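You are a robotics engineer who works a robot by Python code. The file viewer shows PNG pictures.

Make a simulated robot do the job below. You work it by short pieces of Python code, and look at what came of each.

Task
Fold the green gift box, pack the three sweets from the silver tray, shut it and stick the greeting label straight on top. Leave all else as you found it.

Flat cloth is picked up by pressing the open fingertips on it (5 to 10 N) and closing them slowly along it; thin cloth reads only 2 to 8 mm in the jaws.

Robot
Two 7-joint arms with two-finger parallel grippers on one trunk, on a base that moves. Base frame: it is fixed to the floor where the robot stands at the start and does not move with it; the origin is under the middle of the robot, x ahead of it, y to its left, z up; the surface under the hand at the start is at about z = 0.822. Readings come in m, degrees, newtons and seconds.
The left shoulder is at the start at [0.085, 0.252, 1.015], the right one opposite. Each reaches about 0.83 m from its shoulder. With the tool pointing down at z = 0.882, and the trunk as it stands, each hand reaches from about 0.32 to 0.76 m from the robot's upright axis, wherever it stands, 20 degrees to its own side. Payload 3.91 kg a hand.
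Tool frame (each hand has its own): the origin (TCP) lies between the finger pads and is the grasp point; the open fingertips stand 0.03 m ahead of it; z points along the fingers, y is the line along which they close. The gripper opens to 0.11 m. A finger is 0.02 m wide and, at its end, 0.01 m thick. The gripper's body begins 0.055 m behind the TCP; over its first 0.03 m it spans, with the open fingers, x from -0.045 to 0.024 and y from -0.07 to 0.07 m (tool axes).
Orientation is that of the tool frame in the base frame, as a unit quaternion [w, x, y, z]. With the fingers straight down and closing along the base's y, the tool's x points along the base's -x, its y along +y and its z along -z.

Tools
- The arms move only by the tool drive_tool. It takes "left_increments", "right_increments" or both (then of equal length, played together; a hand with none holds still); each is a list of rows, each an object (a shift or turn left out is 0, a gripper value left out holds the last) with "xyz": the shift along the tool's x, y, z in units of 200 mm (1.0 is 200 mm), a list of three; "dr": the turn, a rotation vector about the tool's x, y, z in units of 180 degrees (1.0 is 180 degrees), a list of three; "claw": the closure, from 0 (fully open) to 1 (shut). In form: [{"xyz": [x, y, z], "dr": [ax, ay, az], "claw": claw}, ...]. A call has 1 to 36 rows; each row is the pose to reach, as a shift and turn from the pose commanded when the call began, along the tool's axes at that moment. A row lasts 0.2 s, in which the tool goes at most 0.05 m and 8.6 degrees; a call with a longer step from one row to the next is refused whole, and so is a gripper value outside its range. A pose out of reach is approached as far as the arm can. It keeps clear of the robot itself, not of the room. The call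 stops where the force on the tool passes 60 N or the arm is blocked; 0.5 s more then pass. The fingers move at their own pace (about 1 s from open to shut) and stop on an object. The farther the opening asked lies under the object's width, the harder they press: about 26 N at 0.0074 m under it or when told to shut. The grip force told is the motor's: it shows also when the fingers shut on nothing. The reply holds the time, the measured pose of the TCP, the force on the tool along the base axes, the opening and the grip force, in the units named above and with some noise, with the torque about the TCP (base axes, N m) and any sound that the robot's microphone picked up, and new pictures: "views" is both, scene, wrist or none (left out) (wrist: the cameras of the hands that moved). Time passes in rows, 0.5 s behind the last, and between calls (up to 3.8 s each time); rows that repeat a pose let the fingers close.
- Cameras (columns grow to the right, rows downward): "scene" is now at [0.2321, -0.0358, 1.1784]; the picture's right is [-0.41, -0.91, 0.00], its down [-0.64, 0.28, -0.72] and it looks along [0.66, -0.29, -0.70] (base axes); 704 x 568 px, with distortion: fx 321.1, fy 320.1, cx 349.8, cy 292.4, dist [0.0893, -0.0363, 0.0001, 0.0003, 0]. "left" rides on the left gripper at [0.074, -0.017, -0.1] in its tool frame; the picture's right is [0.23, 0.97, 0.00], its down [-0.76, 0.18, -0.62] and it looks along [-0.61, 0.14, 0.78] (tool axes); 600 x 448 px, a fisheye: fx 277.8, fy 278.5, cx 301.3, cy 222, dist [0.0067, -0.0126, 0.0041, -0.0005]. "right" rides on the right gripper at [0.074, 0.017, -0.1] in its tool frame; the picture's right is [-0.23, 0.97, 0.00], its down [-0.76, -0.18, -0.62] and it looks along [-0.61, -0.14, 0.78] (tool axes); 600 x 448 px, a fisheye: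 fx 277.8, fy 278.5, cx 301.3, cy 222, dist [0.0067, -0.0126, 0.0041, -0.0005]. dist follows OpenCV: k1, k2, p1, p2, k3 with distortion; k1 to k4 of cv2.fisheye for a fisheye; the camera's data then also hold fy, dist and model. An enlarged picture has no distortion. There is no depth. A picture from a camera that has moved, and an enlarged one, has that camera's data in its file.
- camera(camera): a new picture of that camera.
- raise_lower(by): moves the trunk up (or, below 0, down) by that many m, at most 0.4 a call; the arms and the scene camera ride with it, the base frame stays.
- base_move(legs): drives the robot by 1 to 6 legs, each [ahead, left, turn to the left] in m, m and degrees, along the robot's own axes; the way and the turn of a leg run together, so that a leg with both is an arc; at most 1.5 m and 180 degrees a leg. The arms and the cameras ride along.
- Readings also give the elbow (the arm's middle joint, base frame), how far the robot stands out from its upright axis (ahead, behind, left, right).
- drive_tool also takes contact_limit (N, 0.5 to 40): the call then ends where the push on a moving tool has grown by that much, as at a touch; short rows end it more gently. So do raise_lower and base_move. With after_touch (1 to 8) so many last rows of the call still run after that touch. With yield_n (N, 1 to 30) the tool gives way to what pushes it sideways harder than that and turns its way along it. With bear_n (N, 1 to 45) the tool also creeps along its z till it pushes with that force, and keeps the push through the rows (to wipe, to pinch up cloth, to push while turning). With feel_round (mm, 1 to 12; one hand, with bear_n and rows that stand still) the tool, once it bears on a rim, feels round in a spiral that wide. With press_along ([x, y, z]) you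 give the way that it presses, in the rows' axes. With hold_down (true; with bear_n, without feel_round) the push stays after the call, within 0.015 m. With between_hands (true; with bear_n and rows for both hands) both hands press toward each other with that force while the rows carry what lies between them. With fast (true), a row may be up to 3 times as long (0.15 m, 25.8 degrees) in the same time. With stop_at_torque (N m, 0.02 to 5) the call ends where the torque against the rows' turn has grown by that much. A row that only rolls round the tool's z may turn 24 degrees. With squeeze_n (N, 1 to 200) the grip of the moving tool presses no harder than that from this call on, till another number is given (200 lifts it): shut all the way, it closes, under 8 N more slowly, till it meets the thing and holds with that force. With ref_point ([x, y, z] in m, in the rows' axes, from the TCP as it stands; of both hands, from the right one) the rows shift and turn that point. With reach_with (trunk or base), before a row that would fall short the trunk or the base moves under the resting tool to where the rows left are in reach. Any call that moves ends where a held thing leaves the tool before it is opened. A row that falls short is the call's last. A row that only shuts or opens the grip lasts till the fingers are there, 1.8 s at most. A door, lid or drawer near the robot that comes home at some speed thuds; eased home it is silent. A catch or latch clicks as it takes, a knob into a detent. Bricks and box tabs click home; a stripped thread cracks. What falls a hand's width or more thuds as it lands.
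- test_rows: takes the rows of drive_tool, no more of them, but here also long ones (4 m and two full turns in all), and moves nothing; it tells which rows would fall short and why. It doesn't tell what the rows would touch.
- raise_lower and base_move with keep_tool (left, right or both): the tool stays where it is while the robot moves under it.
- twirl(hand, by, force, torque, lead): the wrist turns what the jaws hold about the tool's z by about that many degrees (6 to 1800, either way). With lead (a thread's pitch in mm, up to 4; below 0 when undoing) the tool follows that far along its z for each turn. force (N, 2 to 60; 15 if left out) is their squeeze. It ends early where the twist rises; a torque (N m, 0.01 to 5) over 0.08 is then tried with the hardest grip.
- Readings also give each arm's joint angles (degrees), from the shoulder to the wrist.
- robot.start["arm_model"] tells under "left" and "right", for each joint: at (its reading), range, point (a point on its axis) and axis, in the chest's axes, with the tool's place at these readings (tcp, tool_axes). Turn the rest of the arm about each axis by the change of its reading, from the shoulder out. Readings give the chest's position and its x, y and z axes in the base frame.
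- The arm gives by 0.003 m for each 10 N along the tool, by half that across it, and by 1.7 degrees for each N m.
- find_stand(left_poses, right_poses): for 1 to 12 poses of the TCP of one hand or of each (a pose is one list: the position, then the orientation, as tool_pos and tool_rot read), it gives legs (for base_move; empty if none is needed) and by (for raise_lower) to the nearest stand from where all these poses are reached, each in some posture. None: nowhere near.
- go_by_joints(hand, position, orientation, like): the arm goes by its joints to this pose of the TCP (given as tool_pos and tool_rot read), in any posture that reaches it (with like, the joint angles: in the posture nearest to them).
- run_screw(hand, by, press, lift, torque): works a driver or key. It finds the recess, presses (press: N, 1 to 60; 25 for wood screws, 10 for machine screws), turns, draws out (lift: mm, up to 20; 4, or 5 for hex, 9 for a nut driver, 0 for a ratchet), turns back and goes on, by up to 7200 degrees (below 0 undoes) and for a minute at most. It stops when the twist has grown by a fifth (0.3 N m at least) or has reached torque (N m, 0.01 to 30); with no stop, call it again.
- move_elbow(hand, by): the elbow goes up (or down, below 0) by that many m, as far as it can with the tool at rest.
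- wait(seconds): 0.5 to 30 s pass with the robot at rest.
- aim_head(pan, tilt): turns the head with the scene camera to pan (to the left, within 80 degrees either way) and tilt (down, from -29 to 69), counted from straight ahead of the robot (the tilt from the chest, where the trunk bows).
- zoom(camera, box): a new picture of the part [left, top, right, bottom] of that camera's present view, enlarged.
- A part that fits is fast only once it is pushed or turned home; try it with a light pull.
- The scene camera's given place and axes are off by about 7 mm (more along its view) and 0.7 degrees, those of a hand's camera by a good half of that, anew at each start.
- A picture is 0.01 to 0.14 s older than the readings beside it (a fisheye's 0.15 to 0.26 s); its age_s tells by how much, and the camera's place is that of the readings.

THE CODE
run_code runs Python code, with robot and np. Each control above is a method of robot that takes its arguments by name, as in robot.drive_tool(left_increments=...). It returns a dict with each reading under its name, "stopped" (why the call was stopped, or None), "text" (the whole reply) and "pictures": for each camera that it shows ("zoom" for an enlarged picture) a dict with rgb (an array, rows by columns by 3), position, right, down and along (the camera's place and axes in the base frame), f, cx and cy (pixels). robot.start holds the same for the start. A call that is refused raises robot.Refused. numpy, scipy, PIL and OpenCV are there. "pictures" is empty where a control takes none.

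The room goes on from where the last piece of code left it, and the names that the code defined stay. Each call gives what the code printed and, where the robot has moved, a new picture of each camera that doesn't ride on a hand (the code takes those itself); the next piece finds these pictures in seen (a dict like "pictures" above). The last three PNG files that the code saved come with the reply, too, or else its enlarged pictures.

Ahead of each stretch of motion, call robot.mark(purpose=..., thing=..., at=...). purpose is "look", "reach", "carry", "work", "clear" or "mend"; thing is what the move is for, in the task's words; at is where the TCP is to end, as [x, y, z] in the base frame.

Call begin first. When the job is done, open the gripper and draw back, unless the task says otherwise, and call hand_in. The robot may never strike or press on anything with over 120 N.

Request:
begin()

```text
The code runs in /workdir/runs/start0.
time_s: 0.0
left_tool_pos: [0.4442, 0.1094, 1.0932]
left_tool_rot: [0.0, -0.001, 1.0, 0.0]
left_contact_force: [0.6, 0.5, 0.0]
left_moment: [0.01, 0.0, 0.0]
left_grip_width: 0.1101
left_grasp_force: 0.1
left_joint angles: [146.9, 26.0, -70.3, 96.4, 115.3, -115.2, 79.8]
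left_elbow: [0.3671, 0.3713, 1.1404]
right_tool_pos: [0.4247, -0.3439, 1.0765]
right_tool_rot: [-0.001, 0.001, 1.0, 0.0]
right_contact_force: [0.6, 0.4, 0.2]
right_moment: [-0.02, 0.0, 0.02]
right_grip_width: 0.1101
right_grasp_force: 0.1
right_joint angles: [22.0, 129.5, 34.5, 106.3, 131.6, -93.3, 34.4]
right_elbow: [0.1577, -0.4972, 1.2318]
trunk travel left (down, up): [-0.275, 0.239]
robot x, y, heading: [0.0022, -0.0019, -0.1]
stands out: [0.491, 0.319, 0.445, 0.579]
chest position: [0.0677, 0.0, 1.027]
chest axes: [[0.82, 0.0, -0.5723], [0.0, 1.0, 0.0], [0.5723, 0.0, 0.82]]
head pan, tilt: [-24.1, 44.1]
at 0 s; pictures: scene
```

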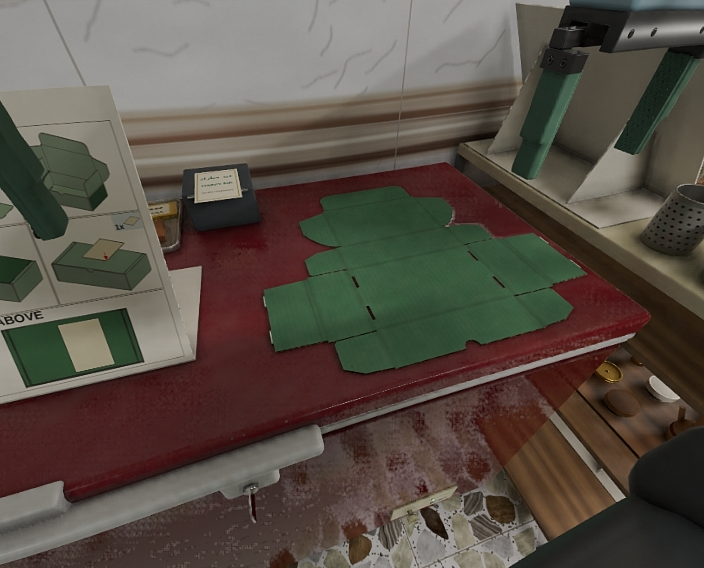

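```python
from PIL import Image
import json
print(robot.start.keys())
print(robot.start['pictures'].keys())
p=robot.start['pictures']['scene']
print({k:v for k,v in p.items() if k!='rgb'})
print(robot.start['arm_model'])
def save(p,name,scale=1):
    im=Image.fromarray(p['rgb'])
    if scale!=1: im=im.resize((int(im.width*scale),int(im.height*scale)),Image.LANCZOS)
    im.save(name)
r=robot.camera(camera='left'); L0=r['pictures']['left']; save(L0,'l0.png',1.5)
print({k:v for k,v in L0.items() if k!='rgb'})
r=robot.camera(camera='right'); R0=r['pictures']['right']; save(R0,'r0.png',1.5)
r=robot.zoom(camera='scene',box=[230,150,620,400]); Z0=r['pictures']['zoom']; save(Z0,'z0.png')
print({k:v for k,v in Z0.items() if k!='rgb'}, Z0['rgb'].shape)
```

```text
dict_keys(['stopped', 'text', 'time_s', 'left_tool_pos', 'left_tool_rot', 'left_contact_force', 'left_moment', 'left_grip_width', 'left_grasp_force', 'left_joint angles', 'left_elbow', 'right_tool_pos', 'right_tool_rot', 'right_contact_force', 'right_moment', 'right_grip_width', 'right_grasp_force', 'right_joint angles', 'right_elbow', 'trunk travel left (down, up)', 'robot x, y, heading', 'stands out', 'chest position', 'chest axes', 'head pan, tilt', 'pictures', 'arm_model'])
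dict_keys(['scene', 'right', 'left'])
{'position': array([ 0.2321, -0.0358,  1.1784]), 'right': array([-0.4078, -0.9131,  0.    ]), 'down': array([-0.6358,  0.284 , -0.7177]), 'along': array([ 0.6553, -0.2927, -0.6963]), 'f': 321.1, 'cx': 349.8, 'cy': 292.4, 'fy': 320.1, 'dist': array([ 0.0893, -0.0363,  0.0001,  0.0003,  0.    ]), 'model': 'radial', 'age_s': 0.031}
{'left': {'at': [146.9, 25.96, -70.35, 96.43, 115.32, -115.17, 79.82], 'range': [[-66.0, 170.0], [-23.0, 147.0], [-147.0, 147.0], [2.0, 144.0], [-164.0, 164.0], [-115.0, 115.0], [-172.0, 172.0]], 'point': [[0.02, 0.182, 0.0], [0.02, 0.252, 0.0], [0.069, 0.2957, 0.0752], [0.1817, 0.3723, 0.2665], [0.1852, 0.2949, 0.3342], [0.1619, 0.1089, 0.4263], [0.1934, 0.1089, 0.3812]], 'axis': [[0.0, -1.0, 0.0], [-0.8378, 0.0, 0.5461], [-0.491, -0.4377, -0.7532], [0.8693, -0.3024, -0.3909], [0.1113, 0.8905, -0.4412], [-0.8071, -0.178, -0.5629], [-0.5721, 0.0003, 0.8202]], 'slides': [False, False, False, False, False, False, False], 'tcp': [0.2706, 0.1088, 0.2705], 'tool_axes': [[-0.8202, -0.0013, -0.5721], [-0.0009, 1.0, -0.001], [0.5721, -0.0003, -0.8202]]}, 'right': {'at': [21.98, 129.52, 34.49, 106.32, 131.57, -93.26, 34.35], 'range': [[-66.0, 170.0], [-23.0, 147.0], [-147.0, 147.0], [2.0, 144.0], [-164.0, 164.0], [-115.0, 115.0], [-172.0, 172.0]], 'point': [[0.02, -0.182, 0.0], [0.02, -0.252, 0.0], [-0.0038, -0.329, 0.0589], [-0.0412, -0.4979, 0.2178], [0.0202, -0.4618, 0.2918], [0.1547, -0.3443, 0.4002], [0.1862, -0.3443, 0.3552]], 'axis': [[0.0, -1.0, 0.0], [-0.9273, 0.0, -0.3743], [-0.2381, -0.7714, 0.5901], [-0.7631, 0.5244, 0.3777], [0.6435, 0.5626, 0.5191], [0.4617, -0.8261, 0.3231], [0.5729, -0.0003, -0.8196]], 'slides': [False, False, False, False, False, False, False], 'tcp': [0.2635, -0.3443, 0.2445], 'tool_axes':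 [[-0.8196, 0.001, -0.5729], [0.001, 1.0, 0.0003], [0.5729, -0.0003, -0.8196]]}}
{'position': array([0.3716, 0.0914, 1.1939]), 'right': array([-2.281e-01,  9.736e-01,  6.000e-04]), 'down': array([0.7619, 0.1781, 0.6227]), 'along': array([ 0.6062,  0.1425, -0.7824]), 'f': 277.8, 'cx': 301.3, 'cy': 222.0, 'fy': 278.5, 'dist': array([ 0.0067, -0.0126,  0.0041, -0.0005]), 'model': 'fisheye', 'age_s': 0.237}
{'position': array([ 0.2321, -0.0358,  1.1784]), 'right': array([-0.4078, -0.9131,  0.    ]), 'down': array([-0.6358,  0.284 , -0.7177]), 'along': array([ 0.6553, -0.2927, -0.6963]), 'f': 598.9, 'cx': 220.9, 'cy': 316.1, 'age_s': 0.031} (570, 704, 3)
at 0 s; pictures: l0.png, r0.png, z0.png
```

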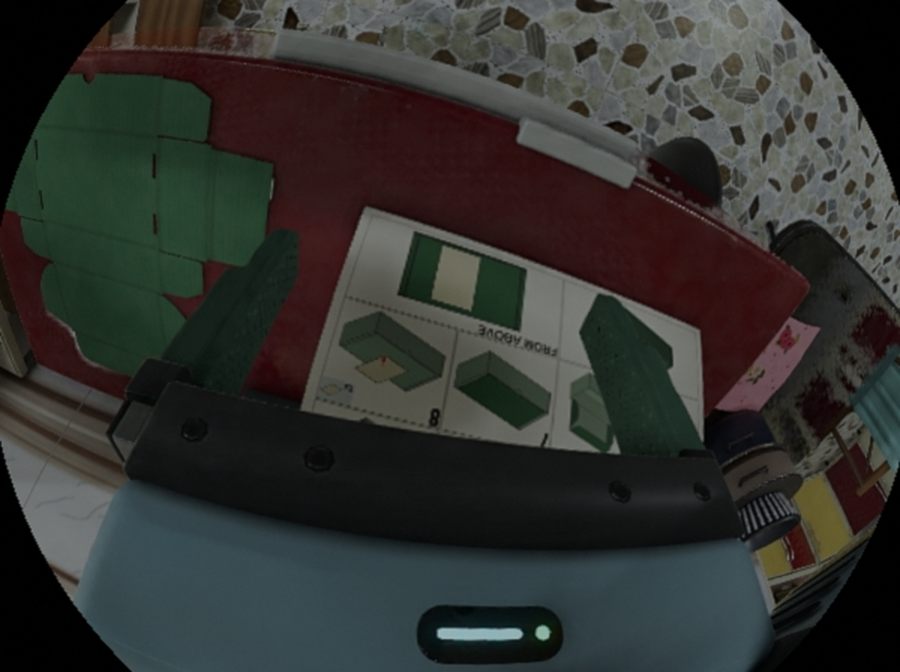

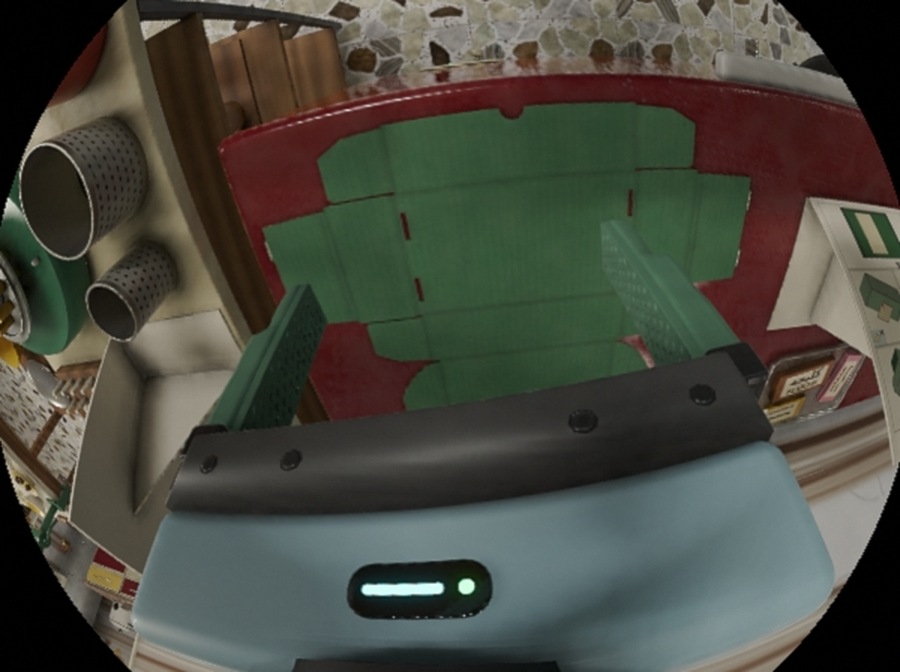

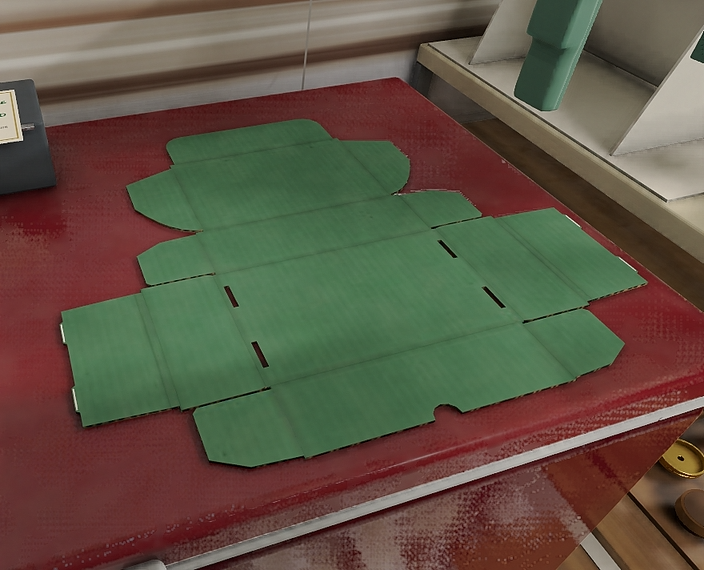

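```python
robot.mark(purpose="look", thing="instruction card", at=[0.4442,0.1094,1.0932])
r=robot.aim_head(pan=18,tilt=38); S1=r['pictures']['scene']; save(S1,'s1.png',1.5)
print(r['text'])
```

```text
time_s: 1.5
left_tool_pos: [0.4442, 0.1094, 1.0932]
left_tool_rot: [0.0, -0.001, 1.0, 0.0]
left_contact_force: [-0.6, 0.9, 0.6]
left_moment: [-0.02, 0.04, 0.02]
left_grip_width: 0.1101
left_grasp_force: 0.1
left_joint angles: [146.9, 26.0, -70.3, 96.4, 115.3, -115.2, 79.8]
left_elbow: [0.3671, 0.3713, 1.1404]
right_tool_pos: [0.4247, -0.3439, 1.0765]
right_tool_rot: [-0.001, 0.001, 1.0, 0.0]
right_contact_force: [0.0, 0.1, 0.2]
right_moment: [-0.01, 0.0, 0.01]
right_grip_width: 0.1101
right_grasp_force: 0.0
right_joint angles: [22.0, 129.5, 34.5, 106.3, 131.6, -93.3, 34.4]
right_elbow: [0.1577, -0.4972, 1.2318]
trunk travel left (down, up): [-0.275, 0.239]
robot x, y, heading: [0.0022, -0.0019, -0.1]
stands out: [0.491, 0.319, 0.445, 0.579]
chest position: [0.0677, 0.0, 1.027]
chest axes: [[0.82, 0.0, -0.5723], [0.0, 1.0, 0.0], [0.5723, 0.0, 0.82]]
head pan, tilt: [17.9, 38.0]
at 1 s; pictures: scene, s1.png
```

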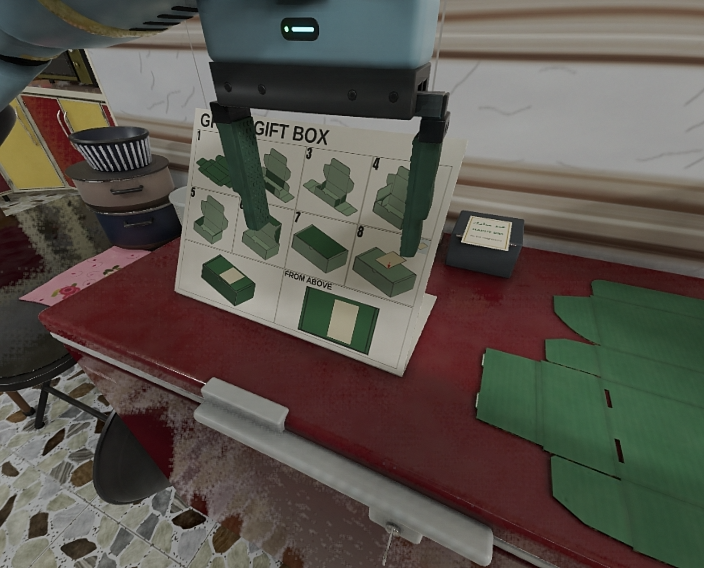

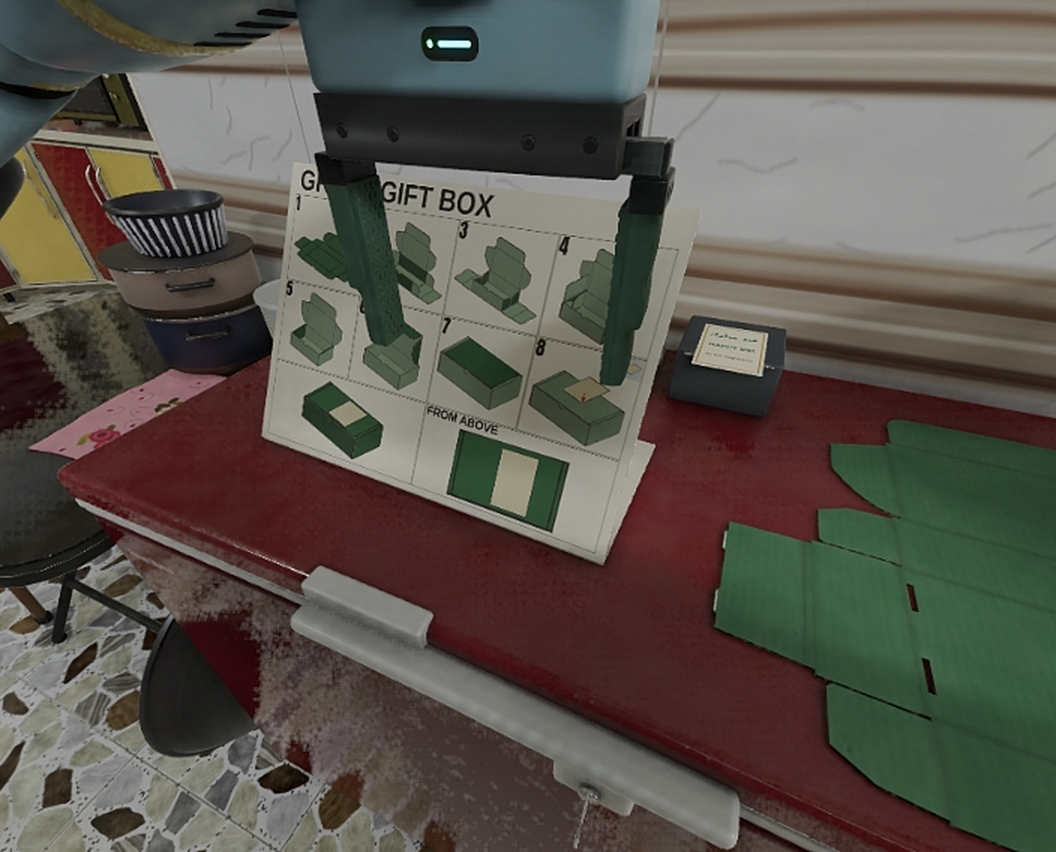

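```python
r=robot.zoom(camera='scene',box=[170,100,320,250]); save(r['pictures']['zoom'],'z1.png',1.5)
r=robot.zoom(camera='scene',box=[285,130,455,310]); save(r['pictures']['zoom'],'z2.png',1.5)
r=robot.zoom(camera='scene',box=[180,230,400,375]); save(r['pictures']['zoom'],'z3.png',1.5)
```

```text
at 1 s; pictures: z1.png, z2.png, z3.png
```

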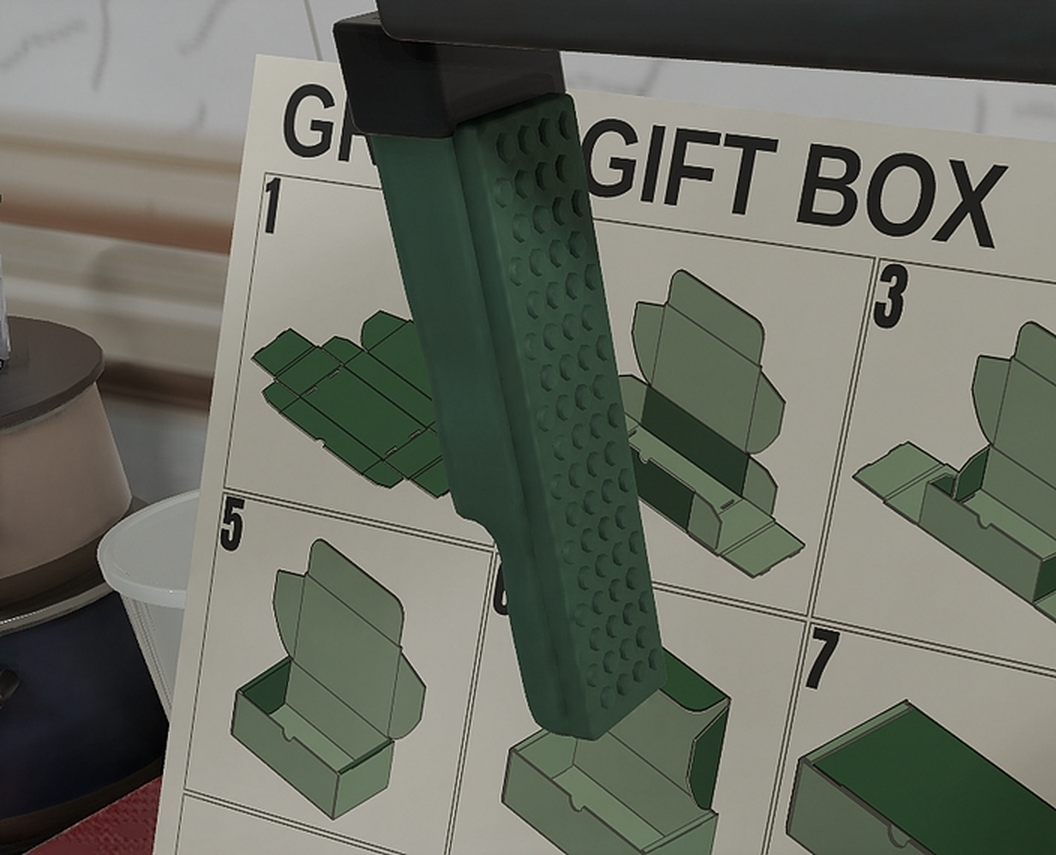

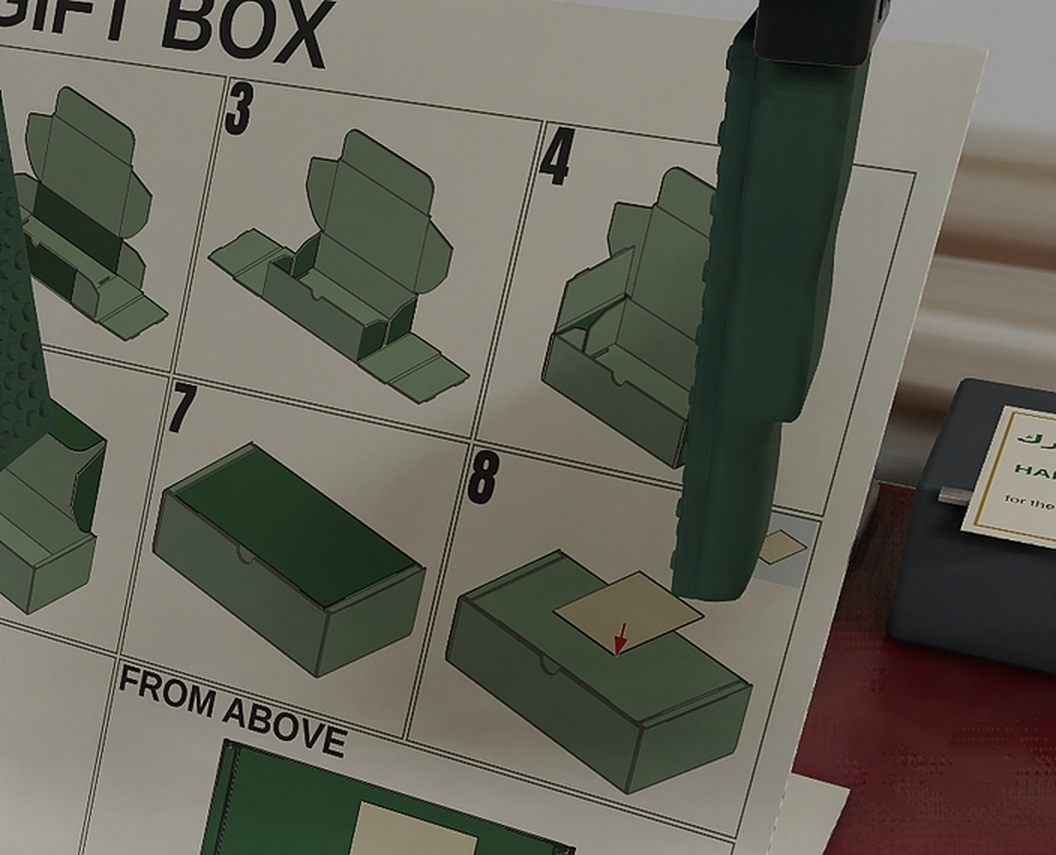

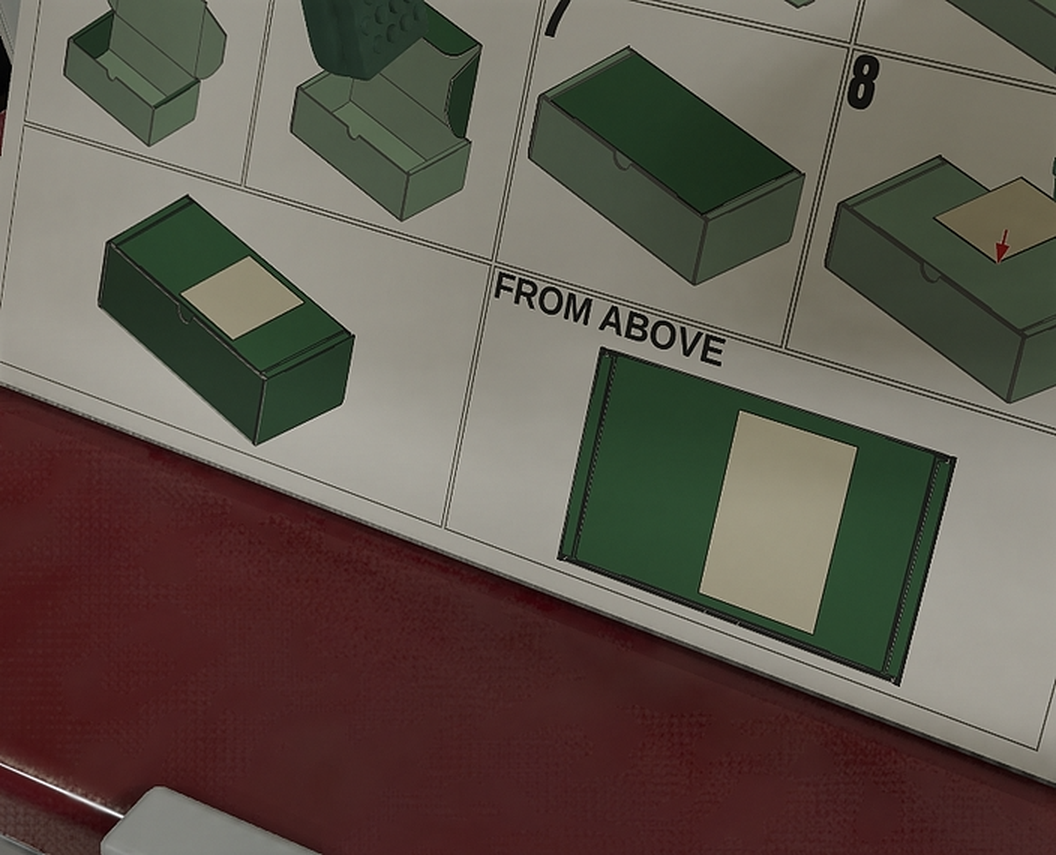

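```python
import cv2
def ray(p,u,v):
    m=p.get('model'); fx=p['f']; fy=p.get('fy',fx)
    K=np.array([[fx,0,p['cx']],[0,fy,p['cy']],[0,0,1.]])
    pt=np.array([[[u,v]]],float)
    if m=='fisheye':
        x,y=cv2.fisheye.undistortPoints(pt,K,np.array(p['dist'],float))[0,0]
    elif m=='radial':
        x,y=cv2.undistortPointsIter(pt,K,np.array(p['dist'],float),None,None,(cv2.TERM_CRITERIA_COUNT|cv2.TERM_CRITERIA_EPS,100,1e-9))[0,0]
    else:
        x=(u-p['cx'])/fx; y=(v-p['cy'])/fy
    d=x*np.array(p['right'])+y*np.array(p['down'])+np.array(p['along'])
    return np.array(p['position']),d/np.linalg.norm(d)
def hit(p,u,v,z):
    o,d=ray(p,u,v); return o+d*(z-o[2])/d[2]
def proj(p,P):
    P=np.atleast_2d(np.array(P,float))
    Rm=np.array([p['right'],p['down'],p['along']]); c=(P-np.array(p['position']))@Rm.T
    m=p.get('model'); fx=p['f']; fy=p.get('fy',fx)
    if m=='fisheye':
        rr=np.hypot(c[:,0],c[:,1]); th=np.arctan2(rr,c[:,2]); k=p['dist']
        td=th*(1+k[0]*th**2+k[1]*th**4+k[2]*th**6+k[3]*th**8); s=td/np.maximum(rr,1e-9)
        x=c[:,0]*s;y=c[:,1]*s
    else:
        x=c[:,0]/c[:,2];y=c[:,1]/c[:,2]
        if m=='radial':
            k1,k2,p1,p2,k3=p['dist']; r2=x*x+y*y; s=1+k1*r2+k2*r2**2+k3*r2**3
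            x,y=x*s+2*p1*x*y+p2*(r2+2*x*x), y*s+p1*(r2+2*y*y)+2*p2*x*y
    return np.stack([x*fx+p['cx'],y*fy+p['cy']],1)
def ortho(p,z,x0,x1,y0,y1,res=0.0005,grid=0.02,gain=1.0):
    # picture up = +x, left = +y
    xs=np.arange(x1,x0,-res); ys=np.arange(y1,y0,-res)
    X,Y=np.meshgrid(xs,ys,indexing='ij')
    uv=proj(p,np.stack([X.ravel(),Y.ravel(),np.full(X.size,z)],1)).reshape(X.shape+(2,)).astype(np.float32)
    im=cv2.remap(np.ascontiguousarray(p['rgb']),uv[...,0],uv[...,1],cv2.INTER_CUBIC)
    im=np.clip(im.astype(float)*gain,0,255).astype(np.uint8)
    if grid:
        for gx in np.arange(np.ceil(x0/grid)*grid,x1,grid):
            r_=int(round((x1-gx)/res)); cv2.line(im,(0,r_),(12,r_),(255,255,0),1); cv2.putText(im,'%.2f'%gx,(14,r_+4),0,0.35,(255,255,0),1)
        for gy in np.arange(np.ceil(y0/grid)*grid,y1,grid):
            c_=int(round((y1-gy)/res)); cv2.line(im,(c_,0),(c_,12),(255,255,0),1); cv2.putText(im,'%.2f'%gy,(c_-16,24),0,0.33,(255,255,0),1)
        for gx in np.arange(np.ceil(x0/grid)*grid,x1,grid):
            for gy in np.arange(np.ceil(y0/grid)*grid,y1,grid):
                r_=int(round((x1-gx)/res)); c_=int(round((y1-gy)/res))
                if 0<=r_<im.shape[0] and 0<=c_<im.shape[1]: im[r_,c_]=(255,255,0)
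    return im
r=robot.zoom(camera='scene',box=[280,270,400,370]); ZC=r['pictures']['zoom']; save(ZC,'z1.png',1.5)
r=robot.zoom(camera='scene',box=[430,195,540,290]); ZD1=r['pictures']['zoom']; save(ZD1,'z2.png',1.5)
Image.fromarray(ortho(Z0,0.823,0.30,0.72,-0.55,-0.03,gain=1.3)).save('o.png')
```

```text
at 1 s; pictures: z1.png, z2.png, o.png
```

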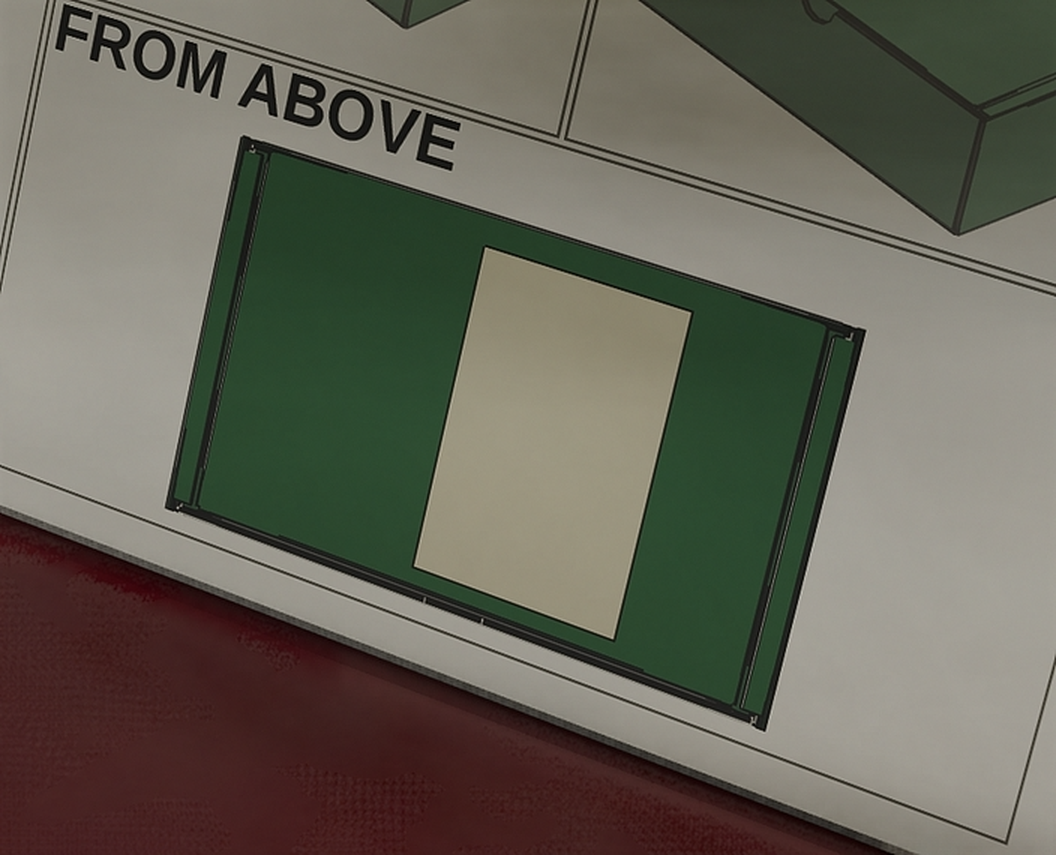

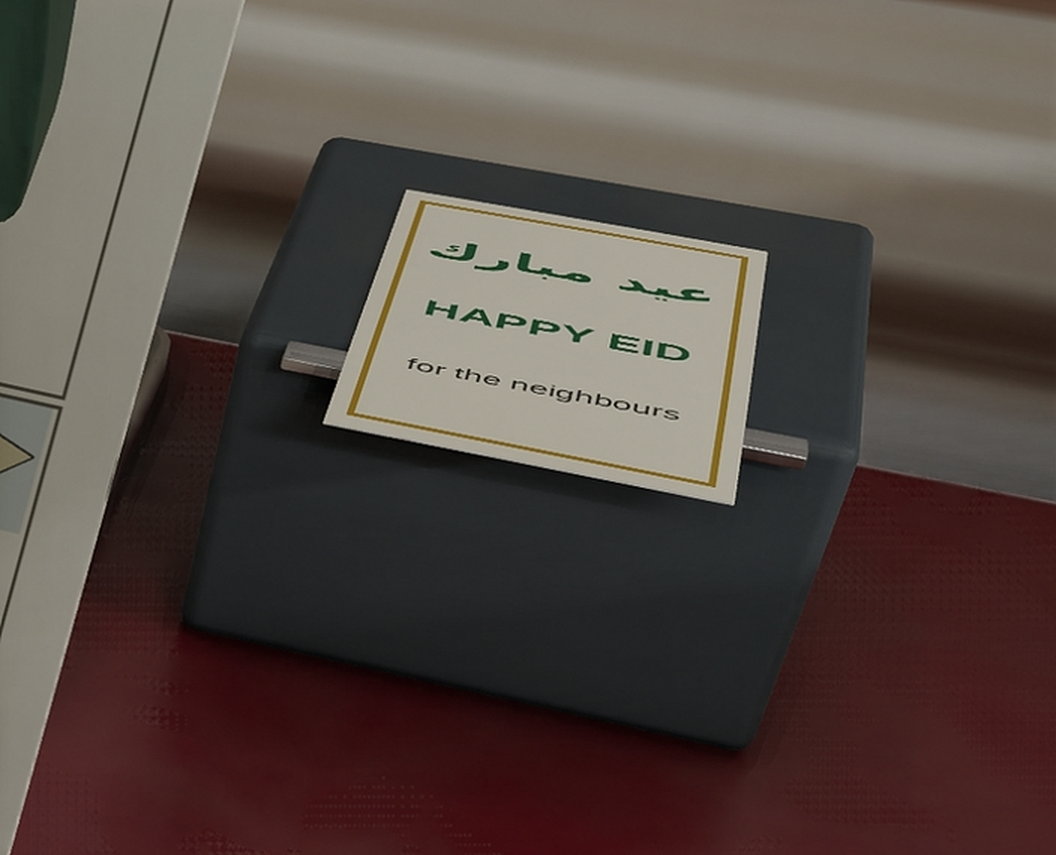

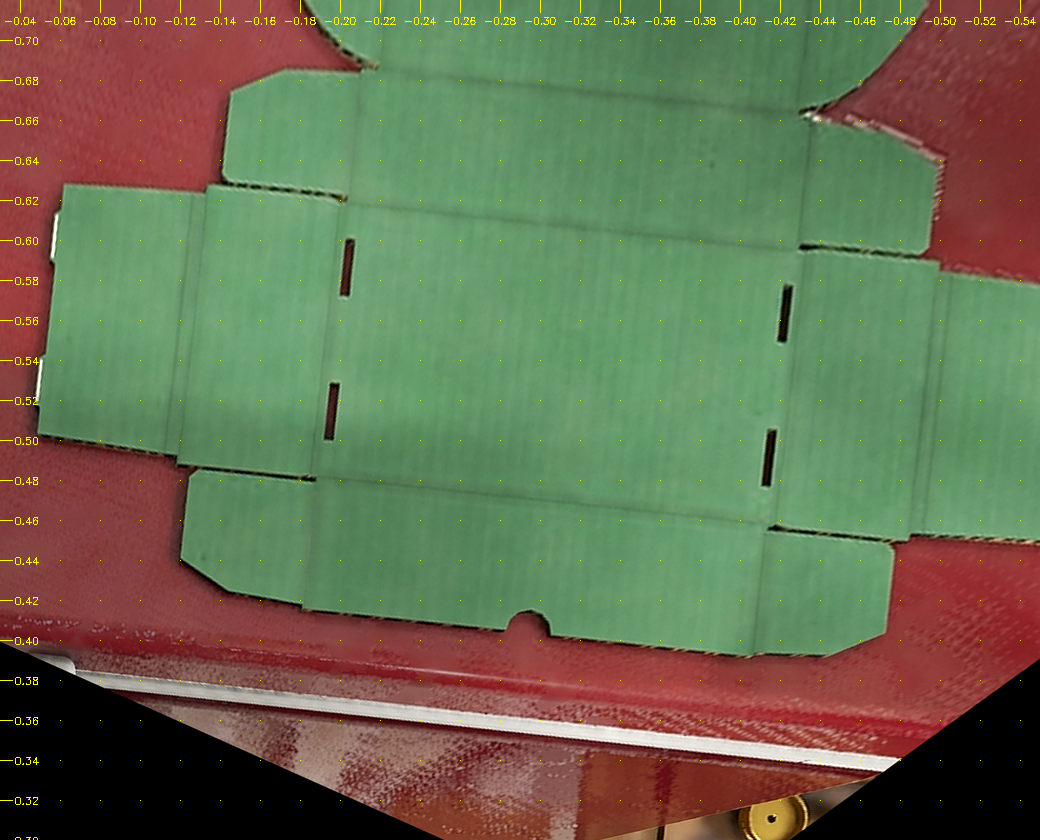

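```python
robot.mark(purpose="look", thing="green gift box", at=[0.4247,-0.3439,1.0765])
r=robot.aim_head(pan=-30,tilt=42); S2=r['pictures']['scene']
print({k:v for k,v in S2.items() if k!='rgb'})
r=robot.zoom(camera='scene',box=[190,150,590,410]); Z2=r['pictures']['zoom']
Image.fromarray(ortho(Z2,0.825,0.34,0.95,-0.64,0.0,res=0.0005,gain=1.3)).save('o.png')
Image.fromarray(ortho(R0,0.825,0.34,0.95,-0.64,0.0,res=0.0005,gain=1.5)).save('o2.png')
Image.fromarray(ortho(L0,0.825,0.34,0.95,-0.64,0.0,res=0.0005,gain=2)).save('o3.png')
```

```text
{'position': array([ 0.2296, -0.0447,  1.1818]), 'right': array([-0.4989, -0.8667,  0.    ]), 'down': array([-0.5794,  0.3335, -0.7436]), 'along': array([ 0.6445, -0.371 , -0.6686]), 'f': 321.1, 'cx': 349.8, 'cy': 292.4, 'fy': 320.1, 'dist': array([ 0.0893, -0.0363,  0.0001,  0.0003,  0.    ]), 'model': 'radial', 'age_s': 0.028}
at 3 s; pictures: scene, o.png, o2.png, o3.png
```

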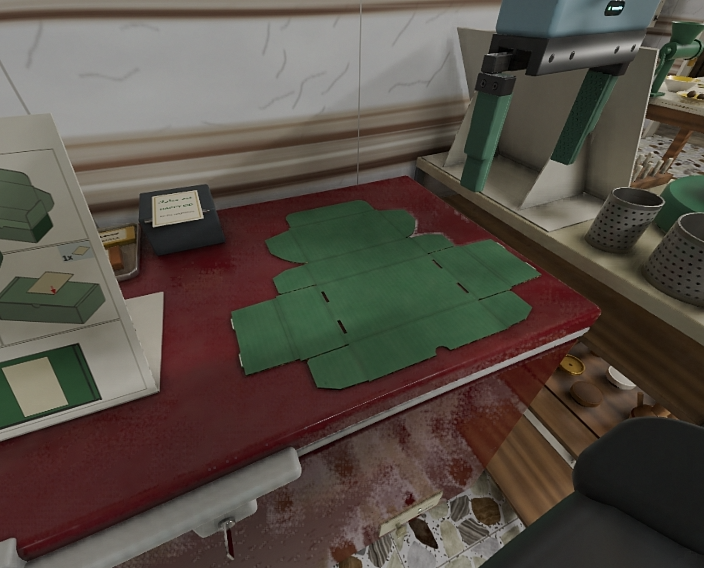

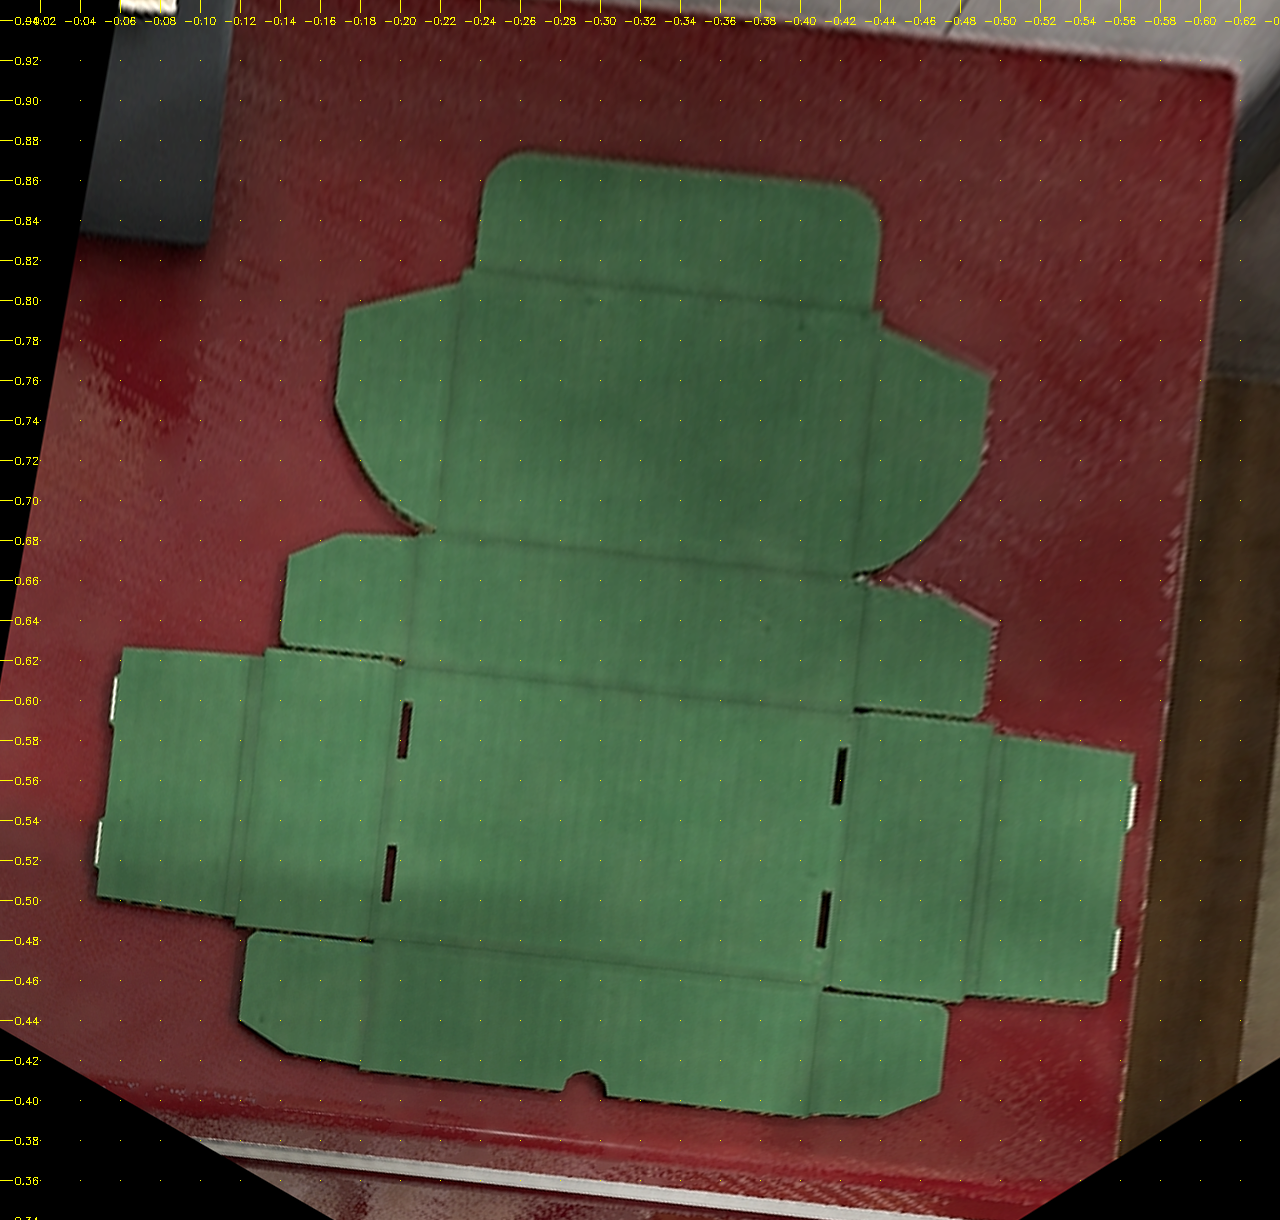

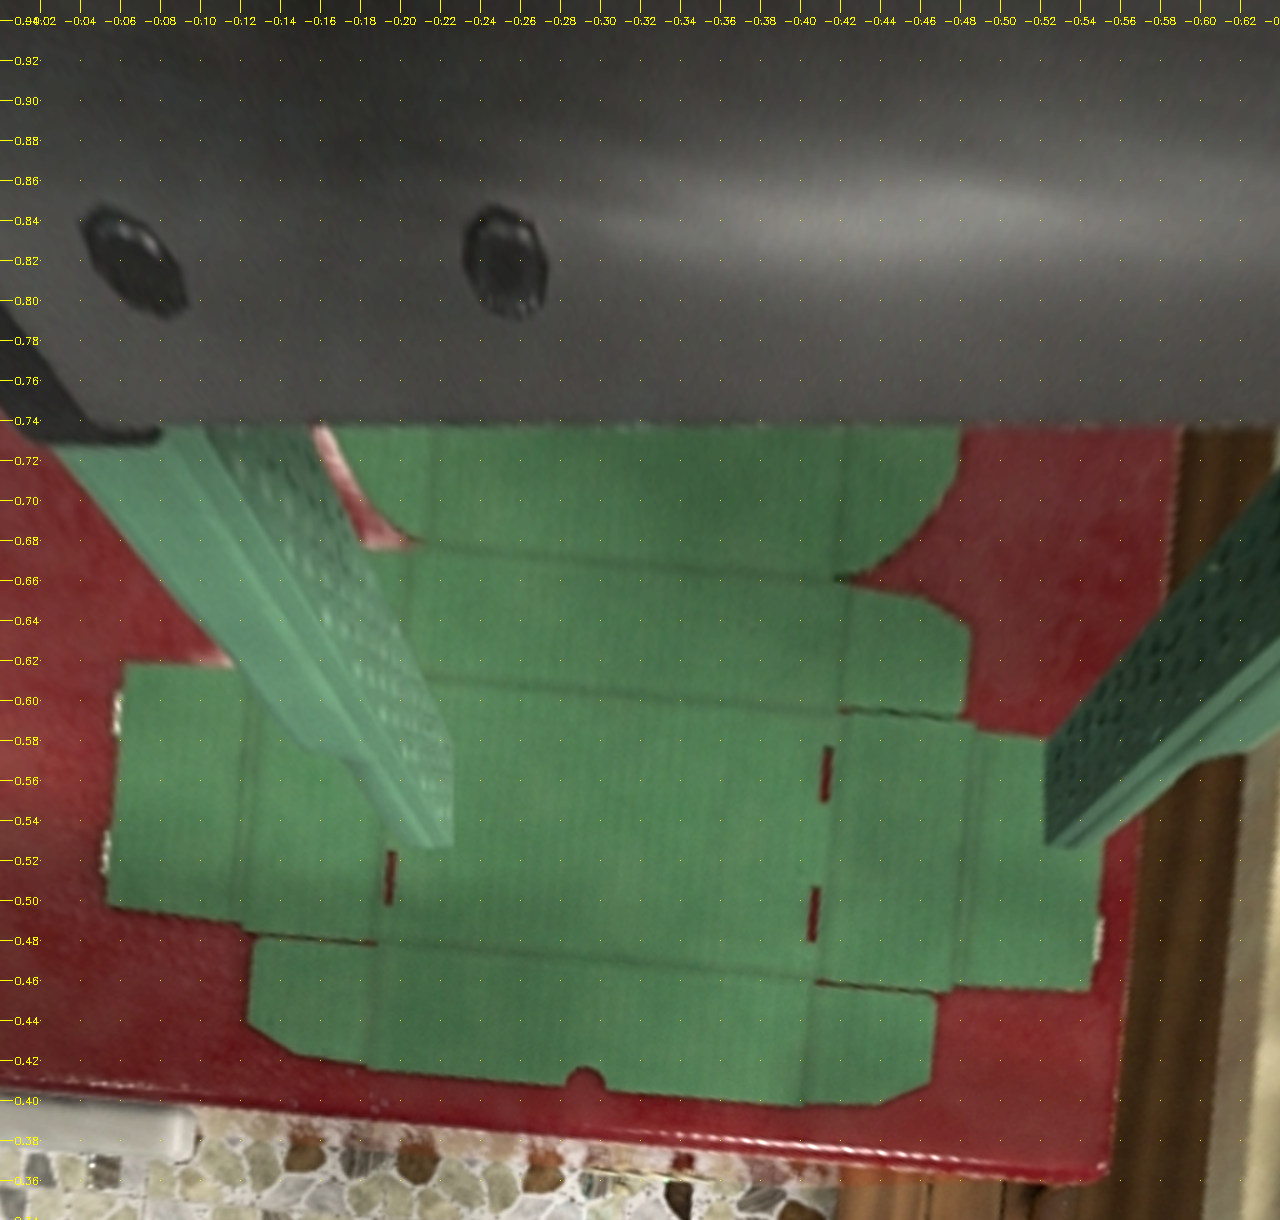

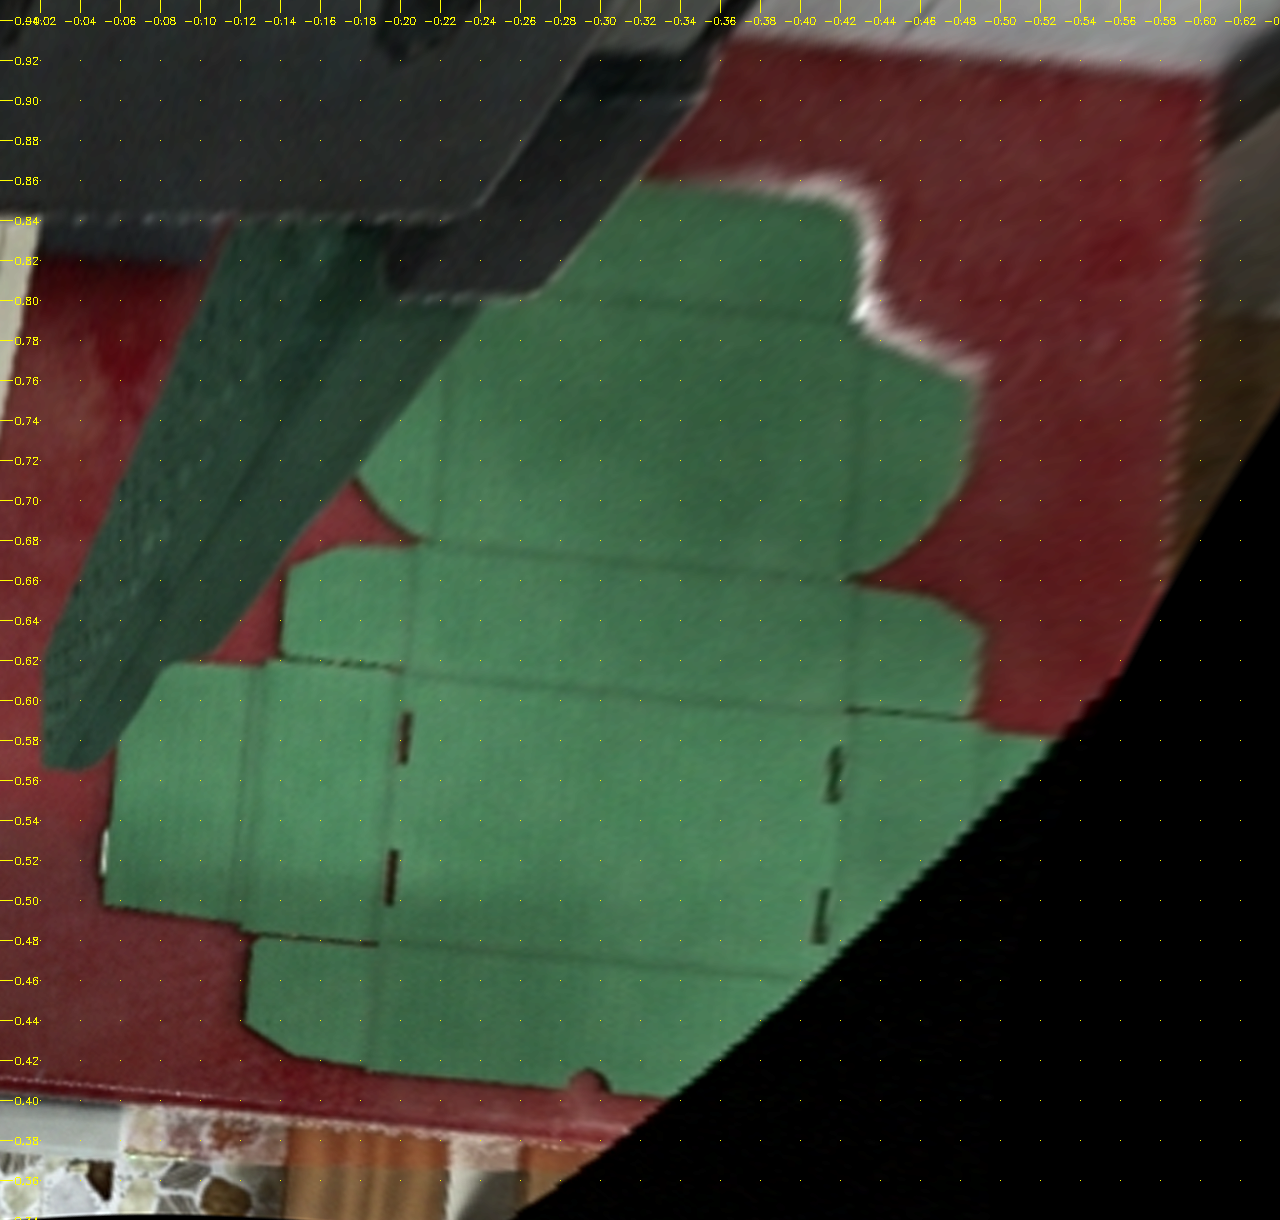

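```python
r=robot.zoom(camera='right',box=[490,200,600,310]); ZT=r['pictures']['zoom']; save(ZT,'z1.png',1.5)
r=robot.zoom(camera='scene',box=[85,175,235,295]); ZT2=r['pictures']['zoom']; save(ZT2,'z2.png',1.5)
r=robot.zoom(camera='scene',box=[220,290,370,410]); save(r['pictures']['zoom'],'z3.png',1.5)
```

```text
at 3 s; pictures: z1.png, z2.png, z3.png
```

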